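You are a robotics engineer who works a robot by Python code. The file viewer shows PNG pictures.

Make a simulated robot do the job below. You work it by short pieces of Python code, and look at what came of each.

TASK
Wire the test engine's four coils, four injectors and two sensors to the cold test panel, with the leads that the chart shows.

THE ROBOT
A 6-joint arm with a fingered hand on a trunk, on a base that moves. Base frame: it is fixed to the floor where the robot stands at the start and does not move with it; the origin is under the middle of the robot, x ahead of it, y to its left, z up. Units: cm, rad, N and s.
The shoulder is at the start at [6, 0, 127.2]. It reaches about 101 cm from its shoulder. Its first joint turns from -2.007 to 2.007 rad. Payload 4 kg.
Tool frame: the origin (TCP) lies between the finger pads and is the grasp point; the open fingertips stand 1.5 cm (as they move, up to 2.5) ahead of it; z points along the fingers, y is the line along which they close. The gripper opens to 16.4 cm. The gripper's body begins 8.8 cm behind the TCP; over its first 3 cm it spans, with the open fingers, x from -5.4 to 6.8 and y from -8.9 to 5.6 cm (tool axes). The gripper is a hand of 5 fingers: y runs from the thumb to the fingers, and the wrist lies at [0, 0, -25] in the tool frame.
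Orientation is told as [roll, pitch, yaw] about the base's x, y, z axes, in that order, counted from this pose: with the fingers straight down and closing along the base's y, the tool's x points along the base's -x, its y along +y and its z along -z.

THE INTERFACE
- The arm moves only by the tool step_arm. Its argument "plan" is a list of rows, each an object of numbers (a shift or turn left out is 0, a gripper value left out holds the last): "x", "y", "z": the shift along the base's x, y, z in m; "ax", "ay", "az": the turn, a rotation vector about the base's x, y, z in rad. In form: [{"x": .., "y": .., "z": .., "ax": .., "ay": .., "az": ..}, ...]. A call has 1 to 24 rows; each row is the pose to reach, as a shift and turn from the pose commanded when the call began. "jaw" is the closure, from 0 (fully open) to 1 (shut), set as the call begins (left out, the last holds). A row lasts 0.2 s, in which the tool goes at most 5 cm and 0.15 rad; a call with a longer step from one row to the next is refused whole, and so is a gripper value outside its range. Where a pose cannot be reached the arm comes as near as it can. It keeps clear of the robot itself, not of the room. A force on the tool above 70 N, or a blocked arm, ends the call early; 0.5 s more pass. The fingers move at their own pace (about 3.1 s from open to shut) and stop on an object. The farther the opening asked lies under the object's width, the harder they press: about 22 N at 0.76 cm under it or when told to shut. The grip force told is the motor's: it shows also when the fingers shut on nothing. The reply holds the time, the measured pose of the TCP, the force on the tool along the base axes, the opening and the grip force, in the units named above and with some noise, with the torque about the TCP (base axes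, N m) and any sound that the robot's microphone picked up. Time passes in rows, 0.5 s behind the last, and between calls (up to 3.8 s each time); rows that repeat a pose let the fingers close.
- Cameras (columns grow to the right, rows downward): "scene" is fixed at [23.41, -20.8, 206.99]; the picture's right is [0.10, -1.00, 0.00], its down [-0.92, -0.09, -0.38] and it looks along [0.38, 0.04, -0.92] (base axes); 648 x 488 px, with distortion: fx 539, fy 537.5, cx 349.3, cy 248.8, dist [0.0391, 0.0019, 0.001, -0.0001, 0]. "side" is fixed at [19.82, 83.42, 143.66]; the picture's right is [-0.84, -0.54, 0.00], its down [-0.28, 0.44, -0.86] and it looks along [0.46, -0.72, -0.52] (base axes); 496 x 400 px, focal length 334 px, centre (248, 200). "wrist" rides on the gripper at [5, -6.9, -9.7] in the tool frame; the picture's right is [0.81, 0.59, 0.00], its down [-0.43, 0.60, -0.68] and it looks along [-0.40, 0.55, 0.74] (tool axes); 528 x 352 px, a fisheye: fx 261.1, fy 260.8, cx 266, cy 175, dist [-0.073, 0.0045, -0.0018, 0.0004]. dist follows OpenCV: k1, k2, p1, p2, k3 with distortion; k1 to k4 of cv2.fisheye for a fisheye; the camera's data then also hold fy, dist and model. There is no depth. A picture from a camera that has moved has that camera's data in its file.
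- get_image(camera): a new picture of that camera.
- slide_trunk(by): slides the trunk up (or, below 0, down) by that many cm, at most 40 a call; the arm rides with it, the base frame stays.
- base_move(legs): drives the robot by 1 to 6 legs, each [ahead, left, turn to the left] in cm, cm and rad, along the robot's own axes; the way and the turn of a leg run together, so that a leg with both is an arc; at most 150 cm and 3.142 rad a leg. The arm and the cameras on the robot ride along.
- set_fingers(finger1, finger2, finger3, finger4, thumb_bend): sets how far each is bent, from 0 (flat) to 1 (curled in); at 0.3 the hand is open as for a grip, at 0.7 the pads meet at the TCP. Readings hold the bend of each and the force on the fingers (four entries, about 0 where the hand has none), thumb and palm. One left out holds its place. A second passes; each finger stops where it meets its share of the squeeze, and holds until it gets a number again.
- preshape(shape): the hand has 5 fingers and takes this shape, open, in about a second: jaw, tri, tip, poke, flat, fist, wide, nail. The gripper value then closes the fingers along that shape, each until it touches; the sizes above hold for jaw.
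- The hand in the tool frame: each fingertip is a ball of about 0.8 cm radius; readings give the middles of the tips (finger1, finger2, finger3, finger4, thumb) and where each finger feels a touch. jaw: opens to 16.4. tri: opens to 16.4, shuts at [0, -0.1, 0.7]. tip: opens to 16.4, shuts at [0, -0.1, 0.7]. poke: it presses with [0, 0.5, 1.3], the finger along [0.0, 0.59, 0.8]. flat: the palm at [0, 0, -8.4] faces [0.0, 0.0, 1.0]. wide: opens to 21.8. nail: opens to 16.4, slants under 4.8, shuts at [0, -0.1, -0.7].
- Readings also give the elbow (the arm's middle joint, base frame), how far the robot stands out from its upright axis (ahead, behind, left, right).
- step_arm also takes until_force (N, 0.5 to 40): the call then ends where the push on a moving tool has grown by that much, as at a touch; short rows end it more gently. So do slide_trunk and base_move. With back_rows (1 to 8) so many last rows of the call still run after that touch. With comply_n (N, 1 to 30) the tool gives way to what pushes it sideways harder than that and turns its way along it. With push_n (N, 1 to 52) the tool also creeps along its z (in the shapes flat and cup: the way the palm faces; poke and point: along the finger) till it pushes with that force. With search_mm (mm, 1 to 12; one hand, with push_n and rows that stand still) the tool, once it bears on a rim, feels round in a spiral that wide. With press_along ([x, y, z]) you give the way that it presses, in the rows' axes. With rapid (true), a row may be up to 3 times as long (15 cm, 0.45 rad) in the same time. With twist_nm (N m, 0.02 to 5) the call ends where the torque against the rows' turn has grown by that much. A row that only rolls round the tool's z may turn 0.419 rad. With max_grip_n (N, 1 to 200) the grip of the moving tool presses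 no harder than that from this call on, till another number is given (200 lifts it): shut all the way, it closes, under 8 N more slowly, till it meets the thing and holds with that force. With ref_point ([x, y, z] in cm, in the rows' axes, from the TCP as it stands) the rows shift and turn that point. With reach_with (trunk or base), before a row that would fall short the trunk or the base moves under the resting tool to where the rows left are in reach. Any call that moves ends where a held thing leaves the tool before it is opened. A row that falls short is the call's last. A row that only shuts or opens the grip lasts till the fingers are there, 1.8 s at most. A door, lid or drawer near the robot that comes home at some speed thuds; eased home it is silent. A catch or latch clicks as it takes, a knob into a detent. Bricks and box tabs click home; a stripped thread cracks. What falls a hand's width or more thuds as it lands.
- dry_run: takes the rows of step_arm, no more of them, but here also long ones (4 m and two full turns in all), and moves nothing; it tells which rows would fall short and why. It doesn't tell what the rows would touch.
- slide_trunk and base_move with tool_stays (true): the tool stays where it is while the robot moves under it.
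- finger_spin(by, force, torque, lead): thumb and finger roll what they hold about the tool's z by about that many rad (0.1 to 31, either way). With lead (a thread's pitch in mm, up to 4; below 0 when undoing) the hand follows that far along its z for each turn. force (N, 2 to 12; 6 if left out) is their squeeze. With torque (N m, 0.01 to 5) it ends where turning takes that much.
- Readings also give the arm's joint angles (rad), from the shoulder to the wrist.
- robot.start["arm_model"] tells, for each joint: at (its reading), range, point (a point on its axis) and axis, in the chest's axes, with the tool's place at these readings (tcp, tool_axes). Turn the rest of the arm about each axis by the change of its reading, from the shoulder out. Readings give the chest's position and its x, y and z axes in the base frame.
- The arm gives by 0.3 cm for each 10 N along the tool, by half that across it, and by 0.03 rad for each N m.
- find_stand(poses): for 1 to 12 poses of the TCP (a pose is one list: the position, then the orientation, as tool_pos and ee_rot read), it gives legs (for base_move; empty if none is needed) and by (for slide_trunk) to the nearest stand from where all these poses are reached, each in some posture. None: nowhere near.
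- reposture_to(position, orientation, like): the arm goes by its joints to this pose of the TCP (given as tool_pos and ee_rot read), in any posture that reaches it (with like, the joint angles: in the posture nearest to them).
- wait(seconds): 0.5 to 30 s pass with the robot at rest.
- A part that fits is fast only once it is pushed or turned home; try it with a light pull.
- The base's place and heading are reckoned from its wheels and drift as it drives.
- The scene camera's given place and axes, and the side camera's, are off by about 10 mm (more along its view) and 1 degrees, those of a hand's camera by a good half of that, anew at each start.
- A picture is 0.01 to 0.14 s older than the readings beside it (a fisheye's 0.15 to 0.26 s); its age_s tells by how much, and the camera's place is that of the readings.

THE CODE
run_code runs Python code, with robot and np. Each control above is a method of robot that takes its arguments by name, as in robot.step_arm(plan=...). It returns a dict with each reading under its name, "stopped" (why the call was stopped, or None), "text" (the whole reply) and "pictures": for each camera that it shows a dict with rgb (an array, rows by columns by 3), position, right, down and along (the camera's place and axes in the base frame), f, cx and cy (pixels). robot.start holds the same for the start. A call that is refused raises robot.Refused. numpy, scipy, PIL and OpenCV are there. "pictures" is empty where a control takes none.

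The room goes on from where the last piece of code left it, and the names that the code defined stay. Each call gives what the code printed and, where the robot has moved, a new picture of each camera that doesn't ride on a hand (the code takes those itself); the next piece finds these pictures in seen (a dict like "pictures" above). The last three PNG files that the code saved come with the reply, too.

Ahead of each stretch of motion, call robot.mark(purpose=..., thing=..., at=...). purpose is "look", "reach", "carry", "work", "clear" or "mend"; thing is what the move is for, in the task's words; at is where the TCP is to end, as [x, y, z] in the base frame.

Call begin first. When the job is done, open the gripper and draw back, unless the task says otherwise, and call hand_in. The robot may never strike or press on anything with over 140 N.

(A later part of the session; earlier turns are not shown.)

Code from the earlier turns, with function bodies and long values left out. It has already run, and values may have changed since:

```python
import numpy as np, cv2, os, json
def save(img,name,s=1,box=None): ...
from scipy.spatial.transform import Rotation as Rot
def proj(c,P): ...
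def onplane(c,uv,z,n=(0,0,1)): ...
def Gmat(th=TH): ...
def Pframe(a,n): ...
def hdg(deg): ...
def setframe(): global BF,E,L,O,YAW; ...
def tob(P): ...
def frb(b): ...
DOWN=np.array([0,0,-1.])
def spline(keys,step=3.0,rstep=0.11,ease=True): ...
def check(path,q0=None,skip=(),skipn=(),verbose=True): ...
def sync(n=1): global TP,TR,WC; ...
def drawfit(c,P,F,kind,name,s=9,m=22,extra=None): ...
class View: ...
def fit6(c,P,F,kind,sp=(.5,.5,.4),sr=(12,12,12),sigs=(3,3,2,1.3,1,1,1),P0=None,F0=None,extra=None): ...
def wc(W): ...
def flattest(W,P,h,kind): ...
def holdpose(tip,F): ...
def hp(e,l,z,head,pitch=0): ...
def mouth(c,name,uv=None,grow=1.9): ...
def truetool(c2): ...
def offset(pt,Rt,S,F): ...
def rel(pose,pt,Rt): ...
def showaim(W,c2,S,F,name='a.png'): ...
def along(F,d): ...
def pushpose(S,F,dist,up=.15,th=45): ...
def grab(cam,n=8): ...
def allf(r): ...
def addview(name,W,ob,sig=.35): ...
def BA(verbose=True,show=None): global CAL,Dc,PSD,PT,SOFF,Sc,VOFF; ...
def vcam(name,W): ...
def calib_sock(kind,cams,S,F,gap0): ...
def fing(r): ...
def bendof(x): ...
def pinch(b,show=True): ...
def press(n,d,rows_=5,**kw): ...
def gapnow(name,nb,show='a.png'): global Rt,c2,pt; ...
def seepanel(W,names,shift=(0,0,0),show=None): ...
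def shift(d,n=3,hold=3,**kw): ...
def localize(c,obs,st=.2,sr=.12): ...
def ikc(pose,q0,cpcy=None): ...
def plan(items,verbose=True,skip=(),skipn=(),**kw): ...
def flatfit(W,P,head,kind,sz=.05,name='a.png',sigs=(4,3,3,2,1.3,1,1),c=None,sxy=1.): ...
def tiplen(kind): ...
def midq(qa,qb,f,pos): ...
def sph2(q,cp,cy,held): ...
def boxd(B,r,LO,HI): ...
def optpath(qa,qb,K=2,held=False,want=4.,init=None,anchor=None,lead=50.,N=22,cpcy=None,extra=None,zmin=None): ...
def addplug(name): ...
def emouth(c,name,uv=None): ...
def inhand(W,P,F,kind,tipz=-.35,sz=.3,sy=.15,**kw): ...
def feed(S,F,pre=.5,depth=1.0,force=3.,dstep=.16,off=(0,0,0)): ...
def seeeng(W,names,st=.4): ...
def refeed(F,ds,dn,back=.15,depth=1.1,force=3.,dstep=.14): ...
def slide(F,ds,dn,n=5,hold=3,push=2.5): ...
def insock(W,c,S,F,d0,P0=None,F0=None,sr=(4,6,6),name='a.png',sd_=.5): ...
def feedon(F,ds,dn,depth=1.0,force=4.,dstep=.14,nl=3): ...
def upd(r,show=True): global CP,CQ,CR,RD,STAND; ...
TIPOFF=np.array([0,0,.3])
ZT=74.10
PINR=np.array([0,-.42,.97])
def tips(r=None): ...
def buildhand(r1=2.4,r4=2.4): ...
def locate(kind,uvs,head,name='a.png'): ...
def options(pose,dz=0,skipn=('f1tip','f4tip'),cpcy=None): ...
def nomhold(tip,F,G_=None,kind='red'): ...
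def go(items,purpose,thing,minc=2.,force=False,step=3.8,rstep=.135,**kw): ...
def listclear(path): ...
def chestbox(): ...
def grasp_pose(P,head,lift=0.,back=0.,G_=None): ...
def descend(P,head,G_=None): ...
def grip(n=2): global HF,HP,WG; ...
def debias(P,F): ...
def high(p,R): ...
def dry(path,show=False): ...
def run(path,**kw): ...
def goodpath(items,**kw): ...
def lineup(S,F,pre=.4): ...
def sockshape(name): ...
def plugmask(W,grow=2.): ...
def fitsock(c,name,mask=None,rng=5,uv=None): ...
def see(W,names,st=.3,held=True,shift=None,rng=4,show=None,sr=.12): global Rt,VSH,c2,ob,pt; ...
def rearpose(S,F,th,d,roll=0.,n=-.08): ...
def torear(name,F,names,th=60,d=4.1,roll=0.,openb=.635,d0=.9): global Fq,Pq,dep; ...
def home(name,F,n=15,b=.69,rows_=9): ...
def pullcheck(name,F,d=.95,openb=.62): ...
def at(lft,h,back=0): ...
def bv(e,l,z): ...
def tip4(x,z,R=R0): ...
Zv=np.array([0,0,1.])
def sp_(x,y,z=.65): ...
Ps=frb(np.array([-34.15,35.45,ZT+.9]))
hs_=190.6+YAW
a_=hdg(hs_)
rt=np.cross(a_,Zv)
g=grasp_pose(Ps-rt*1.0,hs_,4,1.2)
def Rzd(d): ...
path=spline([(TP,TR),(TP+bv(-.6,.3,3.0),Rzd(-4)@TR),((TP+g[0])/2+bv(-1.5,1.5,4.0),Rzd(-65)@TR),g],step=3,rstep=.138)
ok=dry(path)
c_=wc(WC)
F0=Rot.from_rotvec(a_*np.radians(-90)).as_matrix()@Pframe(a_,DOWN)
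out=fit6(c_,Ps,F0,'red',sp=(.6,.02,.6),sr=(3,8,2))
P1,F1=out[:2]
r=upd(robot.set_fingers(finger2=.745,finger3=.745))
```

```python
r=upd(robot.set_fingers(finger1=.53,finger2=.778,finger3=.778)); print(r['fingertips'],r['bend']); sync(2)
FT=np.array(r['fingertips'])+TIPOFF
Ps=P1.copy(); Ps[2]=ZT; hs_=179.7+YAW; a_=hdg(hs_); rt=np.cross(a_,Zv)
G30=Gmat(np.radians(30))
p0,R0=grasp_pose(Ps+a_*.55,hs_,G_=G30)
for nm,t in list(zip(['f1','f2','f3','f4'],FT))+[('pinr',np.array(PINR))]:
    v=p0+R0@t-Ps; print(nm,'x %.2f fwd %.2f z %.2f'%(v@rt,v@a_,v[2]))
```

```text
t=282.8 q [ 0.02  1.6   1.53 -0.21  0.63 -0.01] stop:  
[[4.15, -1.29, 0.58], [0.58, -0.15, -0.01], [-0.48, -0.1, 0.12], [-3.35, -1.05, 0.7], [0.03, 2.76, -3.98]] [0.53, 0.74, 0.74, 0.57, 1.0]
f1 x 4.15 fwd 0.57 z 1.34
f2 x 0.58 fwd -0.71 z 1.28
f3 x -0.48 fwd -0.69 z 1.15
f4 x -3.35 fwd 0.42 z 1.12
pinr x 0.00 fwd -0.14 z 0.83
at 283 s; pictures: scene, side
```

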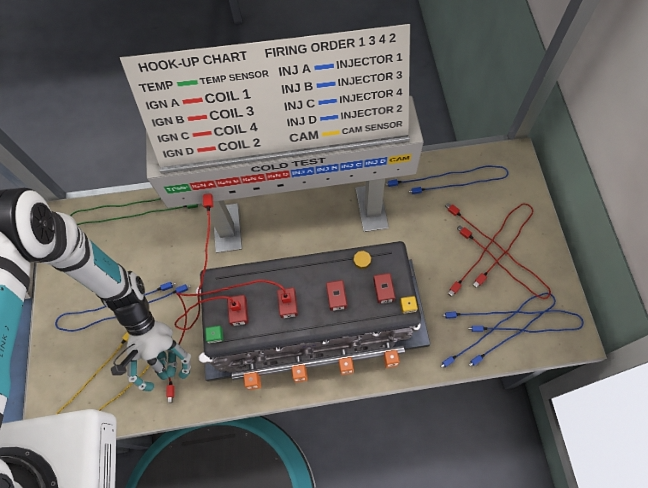

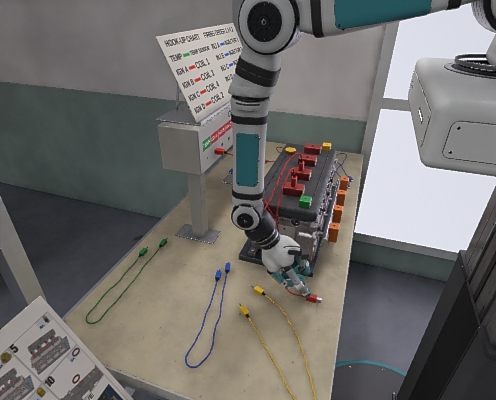

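```python
r=upd(robot.set_fingers(finger2=.78,finger3=.78)); print(r['fingertips'],r['bend'],r['finger forces']); sync(2)
FT=np.array(r['fingertips'])+TIPOFF
for nm,t in list(zip(['f1','f2','f3','f4'],FT))+[('pinr',np.array(PINR))]:
    v=p0+R0@t-Ps; print(nm,'x %.2f fwd %.2f z %.2f'%(v@rt,v@a_,v[2]))
save(WC['rgb'],'w.png',2)
```

```text
t=283.7 q [ 0.02  1.6   1.53 -0.21  0.63 -0.01] stop:  
[[4.15, -1.29, 0.58], [0.58, -0.36, -0.16], [-0.55, -0.11, 0.04], [-3.35, -1.05, 0.7], [0.03, 2.76, -3.98]] [0.53, 0.75, 0.74, 0.57, 1.0] [0.0, 0.0, 0.0, 0.0, 0.1, 0.0]
f1 x 4.15 fwd 0.57 z 1.34
f2 x 0.58 fwd -0.61 z 1.52
f3 x -0.55 fwd -0.72 z 1.22
f4 x -3.35 fwd 0.42 z 1.12
pinr x 0.00 fwd -0.14 z 0.83
at 284 s; pictures: scene, side, w.png
```

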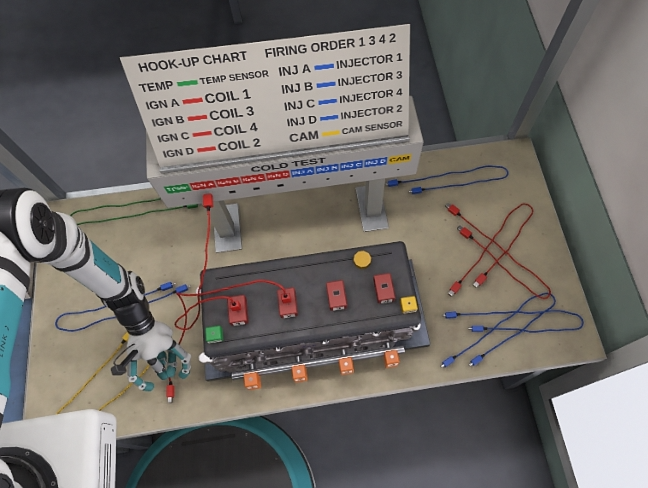

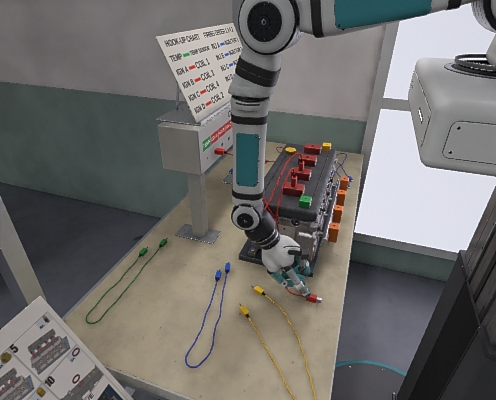

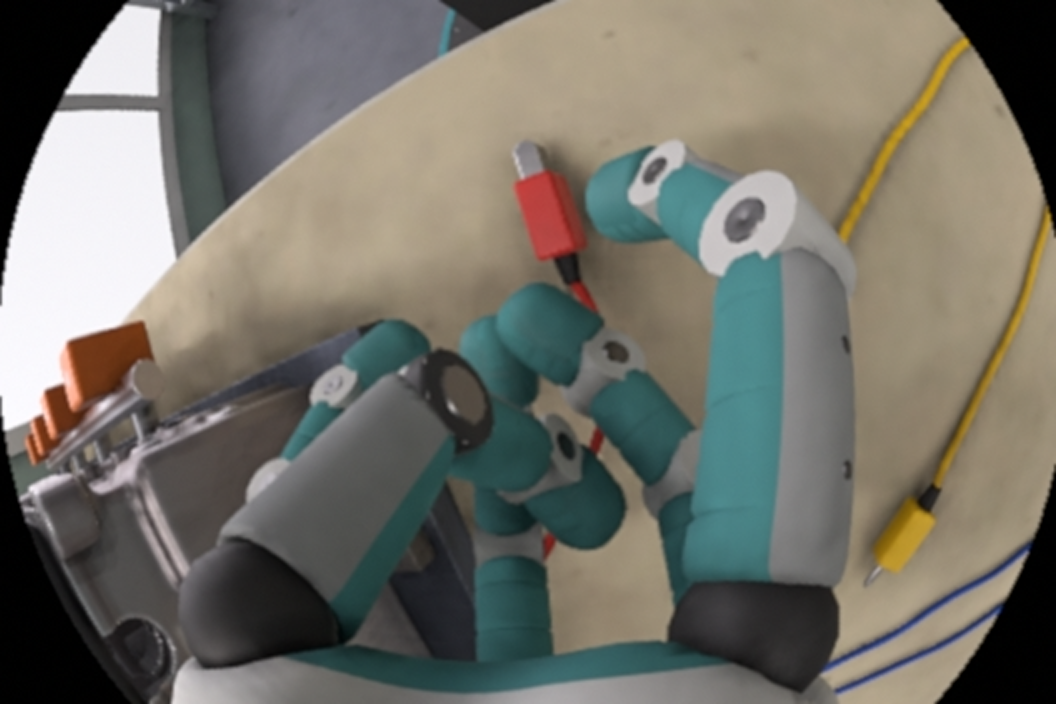

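```python
r=upd(robot.set_fingers(finger2=.87,finger3=.87)); print(r['fingertips'],r['bend'],r['finger forces']); sync(2)
FT=np.array(r['fingertips'])+TIPOFF
for nm,t in list(zip(['f1','f2','f3','f4'],FT))+[('pinr',np.array(PINR))]:
    v=p0+R0@t-Ps; print(nm,'x %.2f fwd %.2f z %.2f'%(v@rt,v@a_,v[2]))
save(WC['rgb'],'w.png',2)
```

```text
t=285.0 q [ 0.02  1.6   1.53 -0.21  0.63 -0.01] stop:  
[[4.15, -1.29, 0.58], [0.48, -0.92, -0.64], [-0.52, -0.71, -0.49], [-3.35, -1.05, 0.7], [-0.05, 2.79, -4.11]] [0.53, 0.78, 0.77, 0.57, 1.0] [0.0, 0.0, 0.0, 0.0, 0.0, 0.0]
f1 x 4.15 fwd 0.57 z 1.34
f2 x 0.48 fwd -0.36 z 2.22
f3 x -0.52 fwd -0.47 z 1.98
f4 x -3.35 fwd 0.42 z 1.12
pinr x 0.00 fwd -0.14 z 0.83
at 285 s; pictures: scene, side, w.png
```

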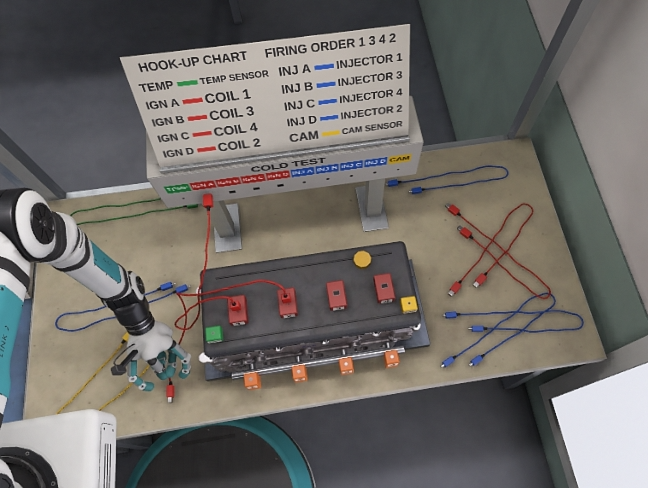

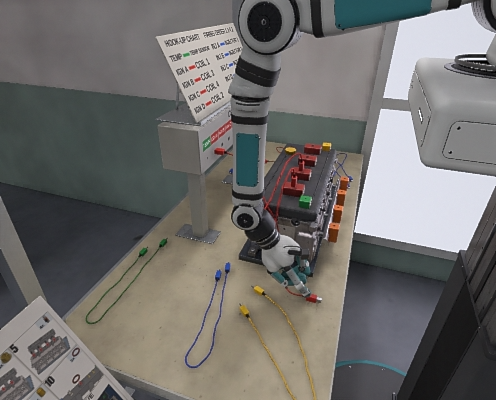

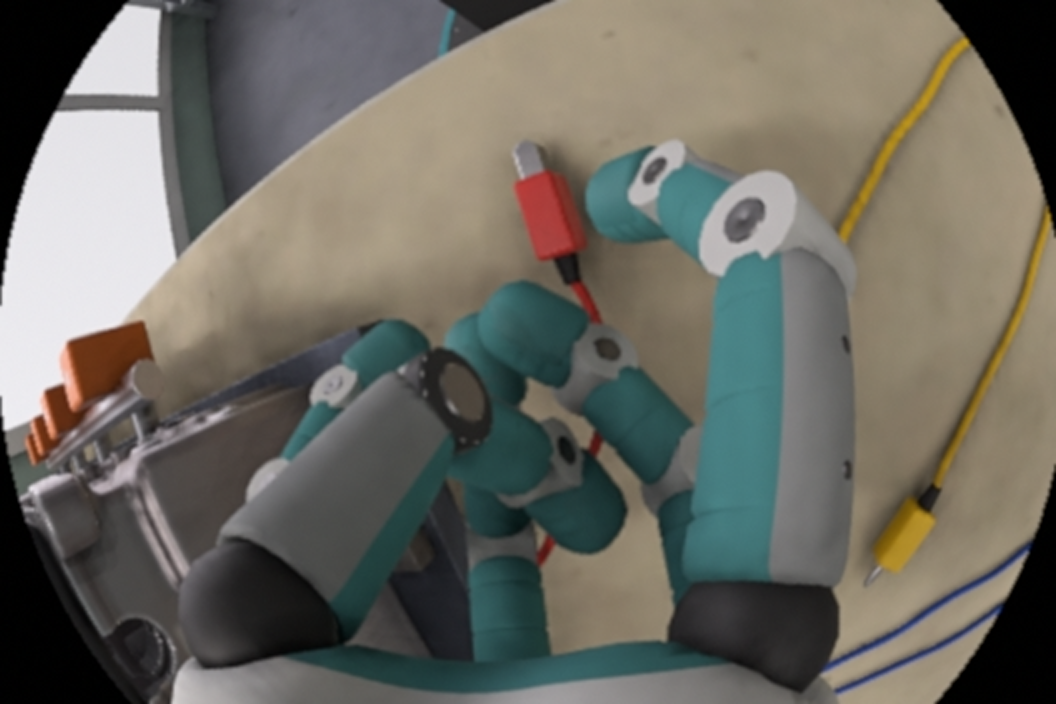

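```python
p0,R0=grasp_pose(Ps+a_*.15,hs_,G_=G30)
def hx(x,z): return (p0+rt*x+Zv*z,R0)
p1=spline([(TP,TR),hx(-2.1,1.8),hx(-2.3,.5),hx(-2.15,0.0)],step=1.2)
p2=spline([hx(-2.15,0),hx(-1.6,-.05),hx(-.8,0),hx(0,.03),hx(1.15,.03)],step=.5,ease=False)
path=p1+p2; check(path)
robot.mark(purpose='mend',thing='red plug of coil 2 lead: roll it flat under the middle fingers',at=path[-1][0].round(1).tolist())
r=run(path,until_force=7); fing(r); print(r['fingertips']); sync(4)
save(WC['rgb'],'w.png',5,(170,60,360,230))
D_=grab('side',8); save(D_['rgb'],'d.png',10,(270,260,340,320))
```

```text
rows 13 margin 0.82 dq 0.07 q end [ 0.05  1.67  1.53 -0.05  0.47  0.01] min clear [(0.1, 'table', 'f1tip', 6), (0.2, 'table', 'f1tip', 7)] end (0.2, 'table', 'f1tip', 12)
t=288.9 q [ 0.05  1.67  1.53 -0.06  0.47  0.02] stop:  
   err [ 0.25 -0.17  0.16] [-0.33 -0.01  0.1 ] bench [-32.64  36.75  75.75]
   bend 0.53 0.57 f1 [ 4.15 -1.29  0.88] f4 [-3.35 -1.05  1.  ] forces [0.0, 0.0, 0.0, 0.1, 0.1, 0.1] F bench [0.3 0.  0.2]
[[4.15, -1.29, 0.58], [-0.37, -1.61, -2.22], [0.16, -0.63, -0.9], [-3.35, -1.05, 0.7], [-0.03, 2.86, -4.29]]
at 289 s; pictures: scene, side, w.png, d.png
```

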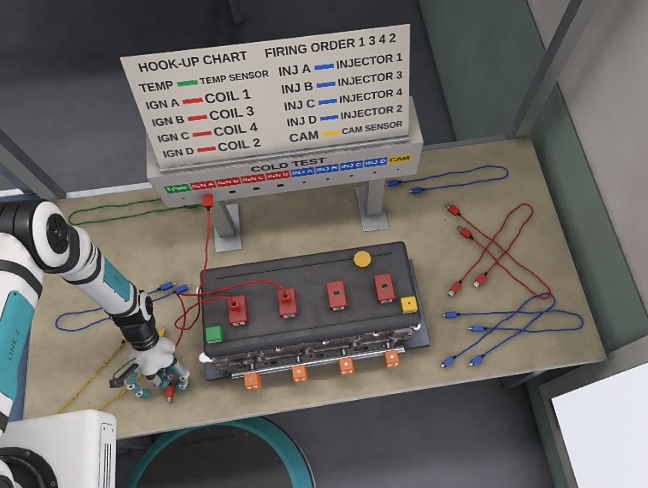

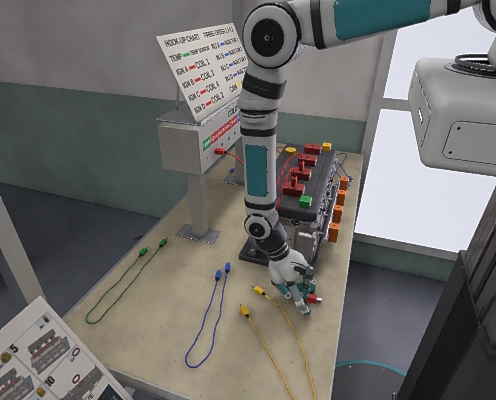

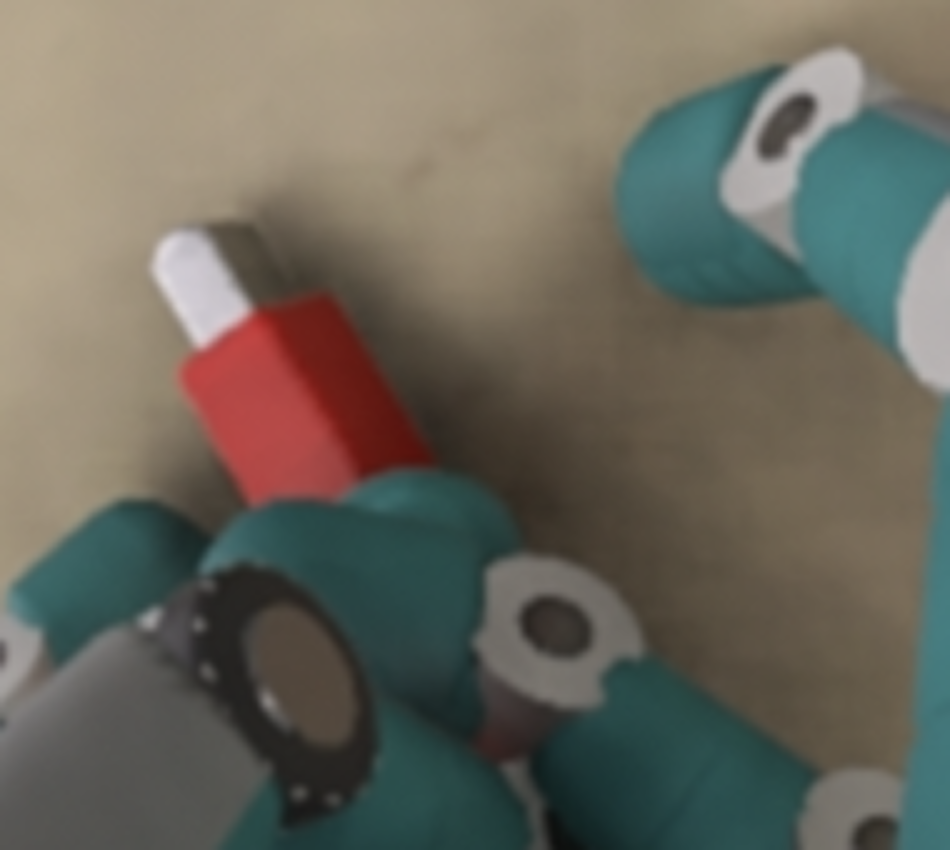

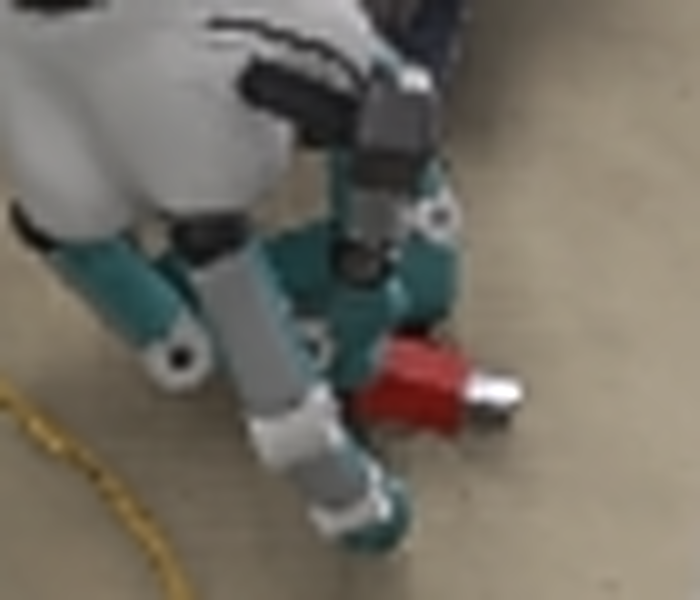

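```python
print(RD['bend'])
c_=wc(WC); F0=Rot.from_rotvec(a_*np.radians(-90)).as_matrix()@Pframe(a_,DOWN)
out=fit6(c_,Ps+Zv*.9,F0,'red',sp=(.6,.03,.6),sr=(10,8,2)); P1,F1=out[:2]
print(tob(P1),np.degrees(np.arctan2(F1[1,0],F1[0,0]))-YAW,out[2]); drawfit(c_,P1,F1,'red','a.png',8)
path=spline([(TP,TR),hx(.5,.75),hx(-1.0,.8),hx(-2.2,.5)],step=.9)
r=run(path)
r=upd(robot.set_fingers(finger2=1.0,finger3=.785)); print(r['fingertips'],r['bend'],r['finger forces']); sync(4)
FT=np.array(r['fingertips'])+TIPOFF
for nm,t in list(zip(['f1','f2','f3','f4'],FT))+[('pinr',np.array(PINR))]:
    v=p0+R0@t-Ps; print(nm,'x %.2f fwd %.2f z %.2f'%(v@rt,v@a_,v[2]))
save(WC['rgb'],'w.png',5,(170,60,360,230))
```

```text
[0.53, 0.87, 0.8, 0.57, 1.0]
[-34.21  35.86  75.04] -180.26477728927378 {'x': [-0.03, 0.04, 0.03, -1.43, 0.01, 2.37, 1.28, -1.95], 'sd': [0.01, 0.03, 0.02, 0.75, 0.49, 0.76], 'cost': 22}
t=290.3 q [ 0.14  1.66  1.53 -0.14  0.47  0.01] stop:  
   err [-0.22  0.07 -0.17] [0.27 0.25 0.17] bench [-33.06  33.74  75.89]
t=291.5 q [ 0.14  1.66  1.53 -0.14  0.47  0.01] stop:  
[[4.15, -1.29, 0.58], [-0.66, -1.56, -2.66], [0.31, -0.48, -0.46], [-3.35, -1.05, 0.7], [0.0, 2.83, -4.29]] [0.53, 0.89, 0.78, 0.57, 1.0] [0.0, 0.0, 0.0, 0.1, 0.0, 0.1]
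f1 x 4.15 fwd 0.17 z 1.34
f2 x -0.66 fwd -1.22 z 4.28
f3 x 0.31 fwd -1.05 z 1.84
f4 x -3.35 fwd 0.02 z 1.12
pinr x 0.00 fwd -0.54 z 0.83
at 291 s; pictures: scene, side, a.png, w.png
```

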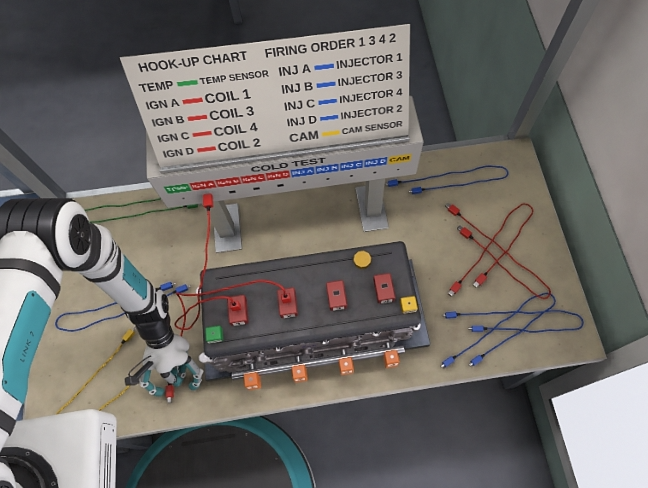

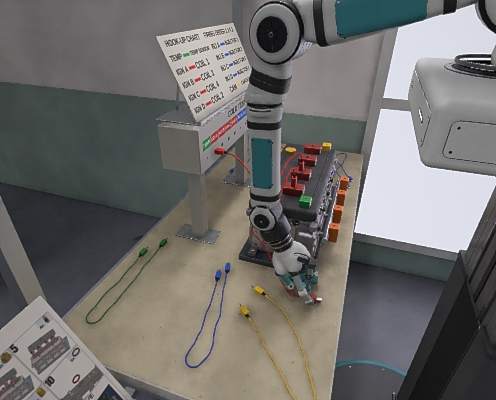

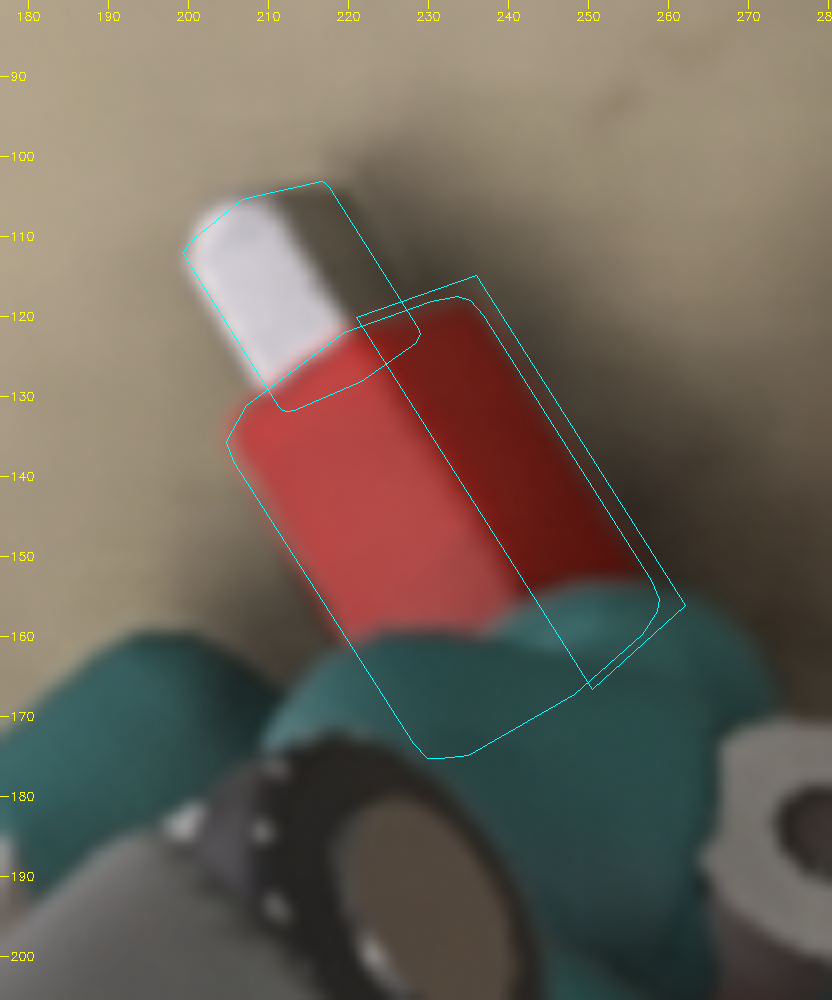

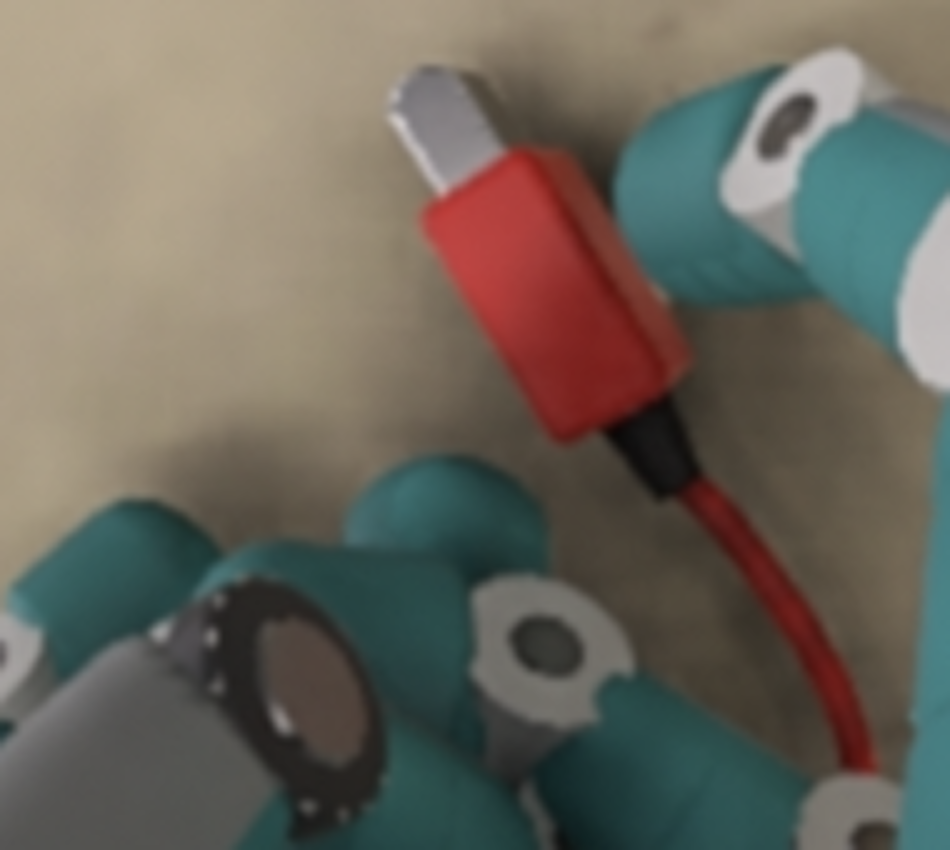

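```python
r=upd(robot.set_fingers(finger3=.798)); sync(1)
FT=np.array(r['fingertips'])+TIPOFF
p0,R0=grasp_pose(Ps+a_*.55,hs_,G_=G30)
v3=p0+R0@FT[2]-Ps; print('f3 x %.2f fwd %.2f z %.2f'%(v3@rt,v3@a_,v3[2]))
dz=float(np.clip(2.08-v3[2],-.1,.15)); print(dz)
path=spline([(TP,TR),hx(-2.15,dz-.03),hx(-1.6,dz-.08),hx(-.8,dz),hx(0,dz),hx(1.3,dz)],step=.45,ease=False)
r=run(path,until_force=7); fing(r); print(r['fingertips']); sync(4)
save(WC['rgb'],'w.png',5,(170,60,360,230))
D_=grab('side',8); save(D_['rgb'],'d.png',10,(270,260,340,320))
```

```text
t=292.5 q [ 0.14  1.66  1.53 -0.14  0.47  0.01] stop:  
f3 x 0.39 fwd -0.73 z 1.95
0.13282722911807987
t=294.8 q [ 0.05  1.66  1.55 -0.04  0.45  0.  ] stop:  
   err [ 0.14 -0.01 -0.04] [ 0.1  -0.3  -0.37] bench [-33.11  37.08  75.65]
   bend 0.53 0.57 f1 [ 4.15 -1.29  0.88] f4 [-3.35 -1.05  1.  ] forces [0.1, 0.0, 0.0, 0.1, 0.1, 0.0] F bench [-0.1 -0.2  0.7]
[[4.15, -1.29, 0.58], [-0.54, -1.53, -2.79], [0.42, -0.62, -0.63], [-3.35, -1.05, 0.7], [0.03, 2.94, -4.61]]
at 295 s; pictures: scene, side, w.png, d.png
```

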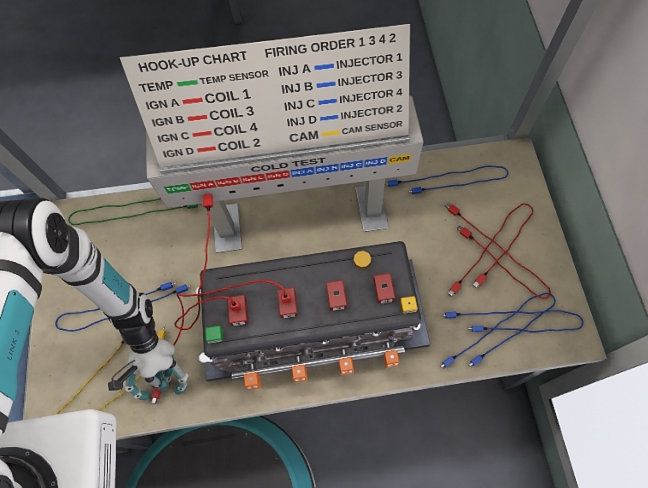

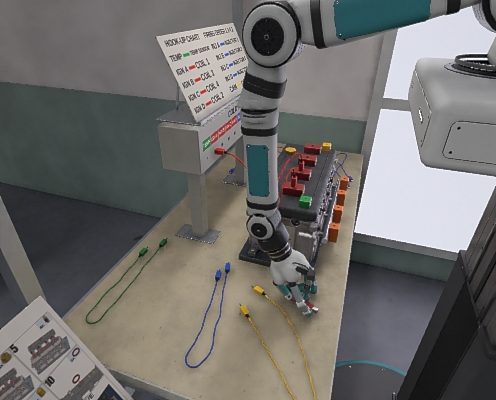

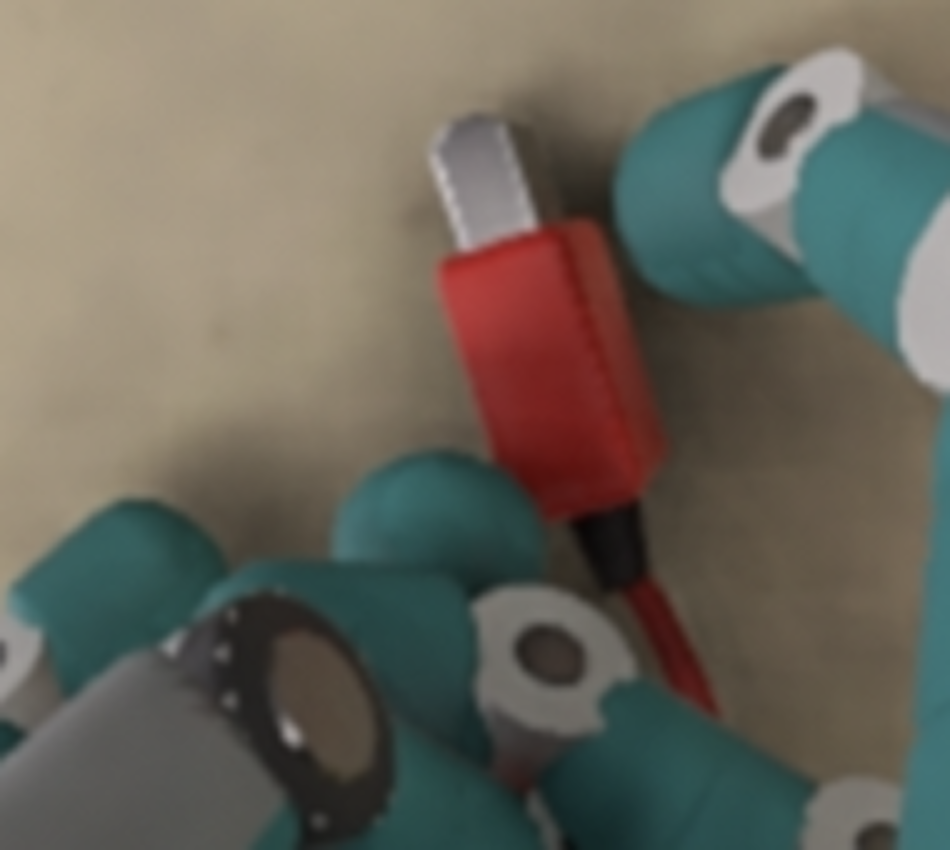

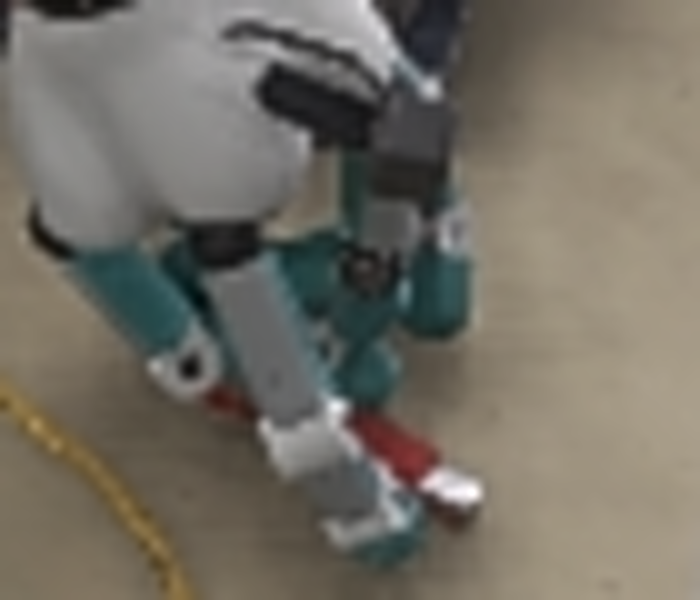

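```python
c_=wc(WC); a2=hdg(165+YAW); F0=Rot.from_rotvec(a2*np.radians(-90)).as_matrix()@Pframe(a2,DOWN)
out=fit6(c_,Ps+Zv*.9+rt*3.3,F0,'red',sp=(.8,.03,.8),sr=(10,12,2)); P1,F1=out[:2]
h1=np.degrees(np.arctan2(F1[1,0],F1[0,0])); print(tob(P1),h1-YAW,out[2]); drawfit(c_,P1,F1,'red','a.png',8)
save(WC['rgb'],'w.png',2)
```

```text
[-33.87  38.95  75.01] 164.40243871940956 {'x': [-0.39, 0.01, -0.08, 1.84, -0.6, 0.13, 1.12, -0.82], 'sd': [0.01, 0.03, 0.01, 0.71, 0.31, 0.74], 'cost': 34}
at 295 s; pictures: a.png, w.png
```

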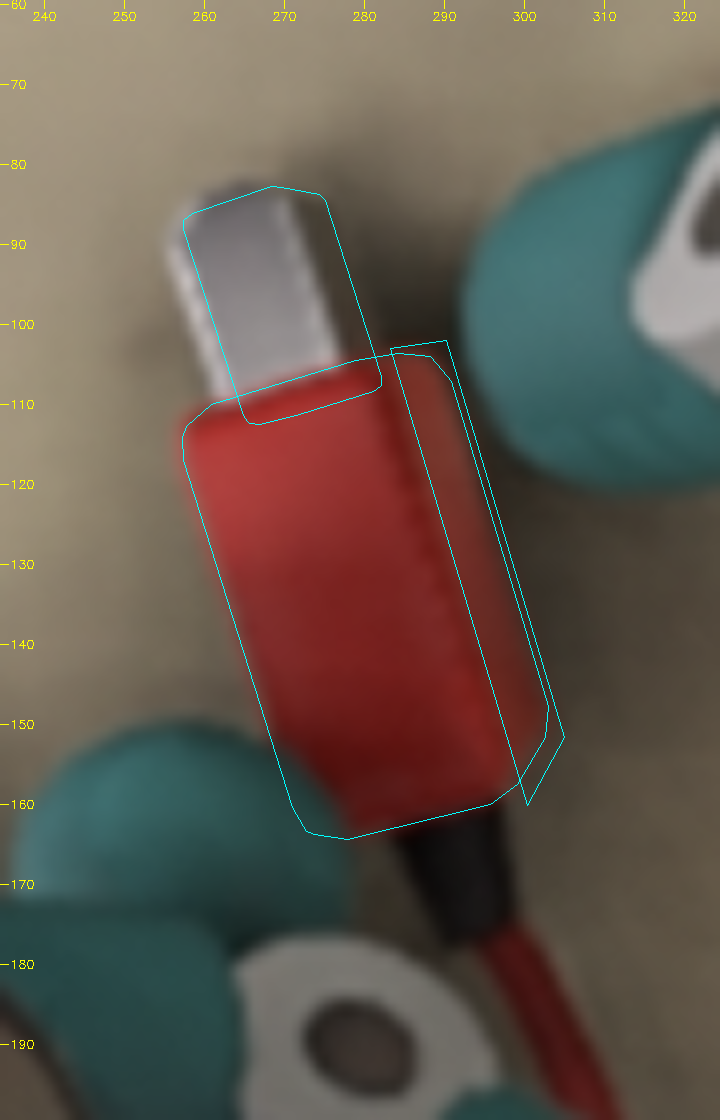

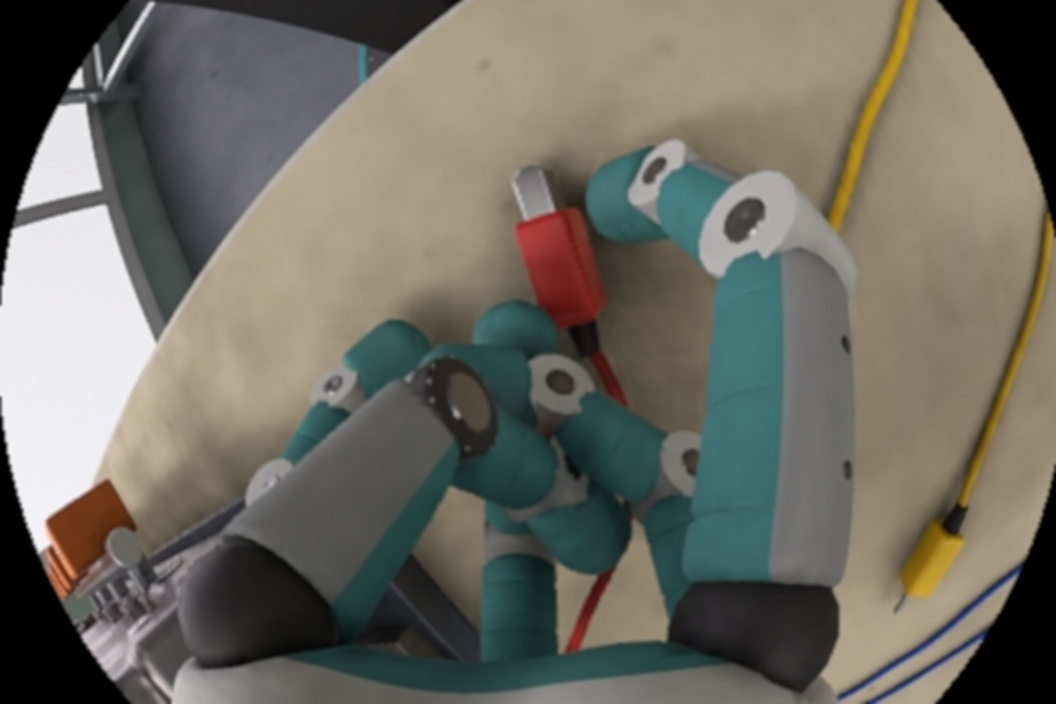

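```python
for uv in [(455,5),(430,75),(418,110)]: print(tob(onplane(c_,uv,ZT+.2)).round(1))
Ps=P1.copy(); Ps[2]=ZT; hs_=h1; a_=hdg(hs_); rt=np.cross(a_,Zv)
p0,R0=grasp_pose(Ps+a_*.65,hs_,G_=G30)
r=run(spline([(TP,TR),hx(-2.15,.08)],step=.5,rstep=.09))
r=upd(robot.set_fingers(finger3=.762)); sync(3)
FT=np.array(r['fingertips'])+TIPOFF
for nm,t in zip(['f1','f2','f3','f4'],FT):
    v=TP+TR@t-Ps; print(nm,'now x %.2f fwd %.2f z %.2f'%(v@rt,v@a_,v[2]))
v3=p0+R0@FT[2]-Ps; print('nominal f3 x %.2f fwd %.2f z %.2f'%(v3@rt,v3@a_,v3[2]))
save(WC['rgb'],'w.png',5,(170,60,360,230))
```

```text
[-35.5  52.2  74.3]
[-32.7  47.5  74.3]
[-31.4  45.9  74.3]
t=296.1 q [ 0.15  1.66  1.56  0.14  0.45 -0.01] stop:  
   err [-0.08  0.11  0.03] [-0.22  0.24  0.03] bench [-33.64  36.77  75.67]
t=297.1 q [ 0.15  1.66  1.56  0.13  0.45 -0.01] stop:  
f1 now x 2.03 fwd 0.68 z 1.52
f2 now x -2.67 fwd -0.87 z 4.65
f3 now x -1.98 fwd -0.65 z 1.68
f4 now x -5.47 fwd 0.53 z 1.33
nominal f3 x 0.14 fwd -0.66 z 1.49
at 297 s; pictures: scene, side, w.png
```

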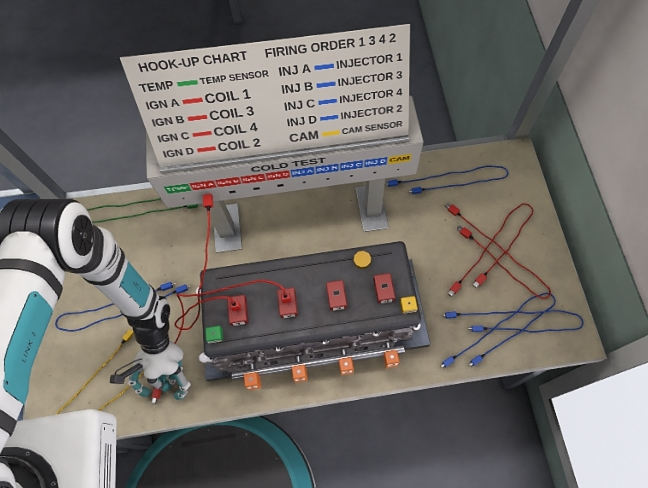

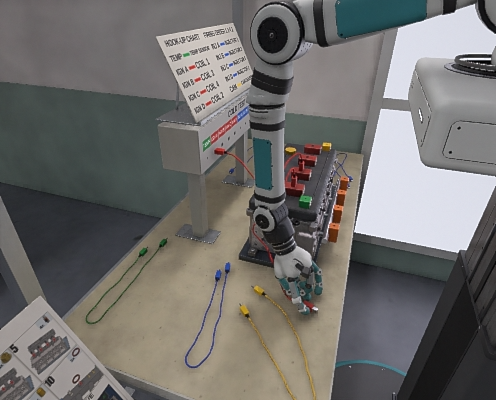

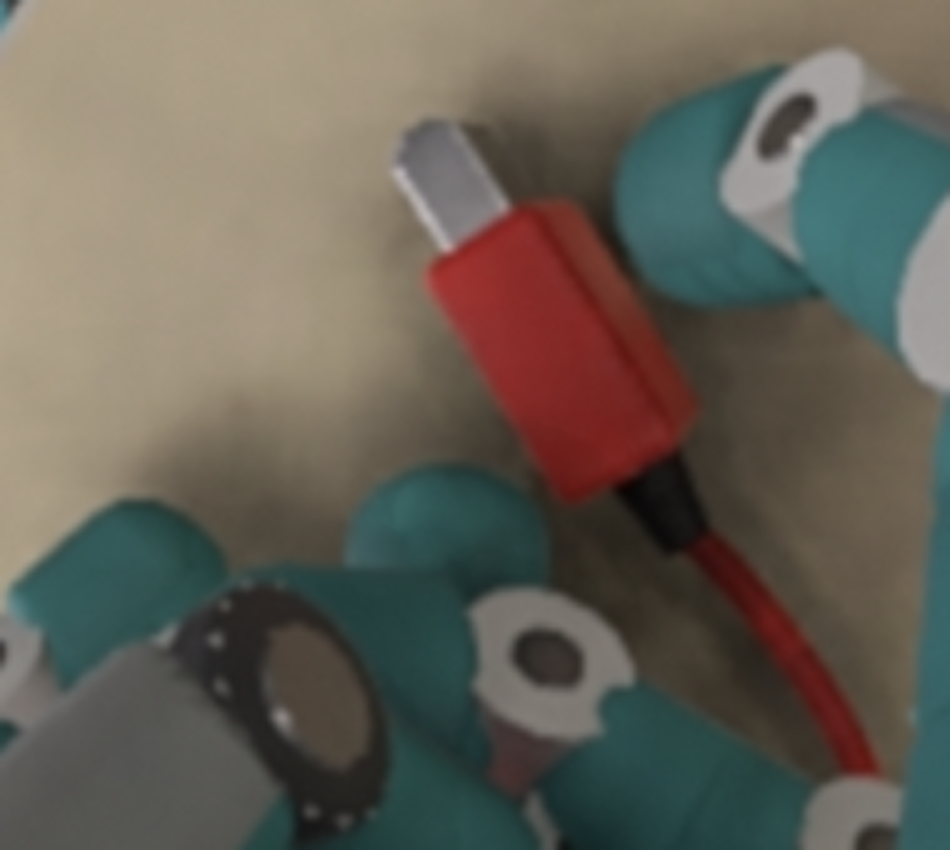

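```python
c_=wc(WC); F0=Rot.from_rotvec(a_*np.radians(-90)).as_matrix()@Pframe(a_,DOWN)
out=fit6(c_,Ps+Zv*.9,F0,'red',sp=(.5,.03,.5),sr=(5,5,2)); P1,F1=out[:2]; print(tob(P1),out[2])
print([proj(c_,TP+TR@t).round(1) for t in FT])
print('plug rear-left-top',proj(c_,Ps-a_*1.3-rt*.65+Zv*1.8),'mid-left',proj(c_,Ps-rt*.65+Zv*1.5))
print(tob(onplane(c_,(260,170),ZT+1.68)), tob(TP+TR@FT[2]))
```

```text
[-33.94  38.9   75.01] {'x': [0.06, 0.01, -0.06, 2.69, 0.39, 0.23, 0.4, -0.84], 'sd': [0.01, 0.02, 0.01, 0.7, 0.31, 0.96], 'cost': 23}
[array([[310.5,  96.7]]), array([[221.6, 191.4]]), array([[255.7, 161.2]]), array([[199.9, 170.3]]), array([[293.5, 262.4]])]
plug rear-left-top [[283.57 160.77]] mid-left [[271.38 136.65]]
[-33.31  36.69  75.78] [-33.77  36.87  75.78]
at 297 s; pictures: none, as the robot has not moved
```

```python
def f3(x,z): return (p0+a_*.3+rt*(x-v3@rt)+Zv*(z-v3[2]),R0)
path=spline([(TP,TR),f3(-1.8,1.32),f3(-1.45,1.32),f3(-.9,1.88),f3(-.3,2.24),f3(.35,2.28),f3(.9,2.1),f3(1.3,1.88),f3(1.45,1.62)],step=.36,ease=False)
print(len(path))
r=run(path,until_force=7); fing(r); print(r['fingertips']); sync(4)
save(WC['rgb'],'w.png',5,(170,60,360,230))
D_=grab('side',8); save(D_['rgb'],'d.png',10,(270,270,340,330))
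```

```text
13
t=300.2 q [ 0.06  1.67  1.55  0.25  0.45 -0.05] stop:  
   err [ 0.01 -0.01 -0.13] [ 0.13 -0.2   0.06] bench [-32.94  40.04  75.56]
   bend 0.53 0.57 f1 [ 4.15 -1.29  0.88] f4 [-3.35 -1.05  1.  ] forces [0.0, 0.0, 0.1, 0.1, 0.1, 0.0] F bench [-0.4  0.6 -0.1]
[[4.15, -1.29, 0.58], [-0.72, -1.35, -2.93], [0.1, -0.18, -0.03], [-3.35, -1.05, 0.7], [0.0, 3.0, -4.49]]
at 300 s; pictures: scene, side, w.png, d.png
```

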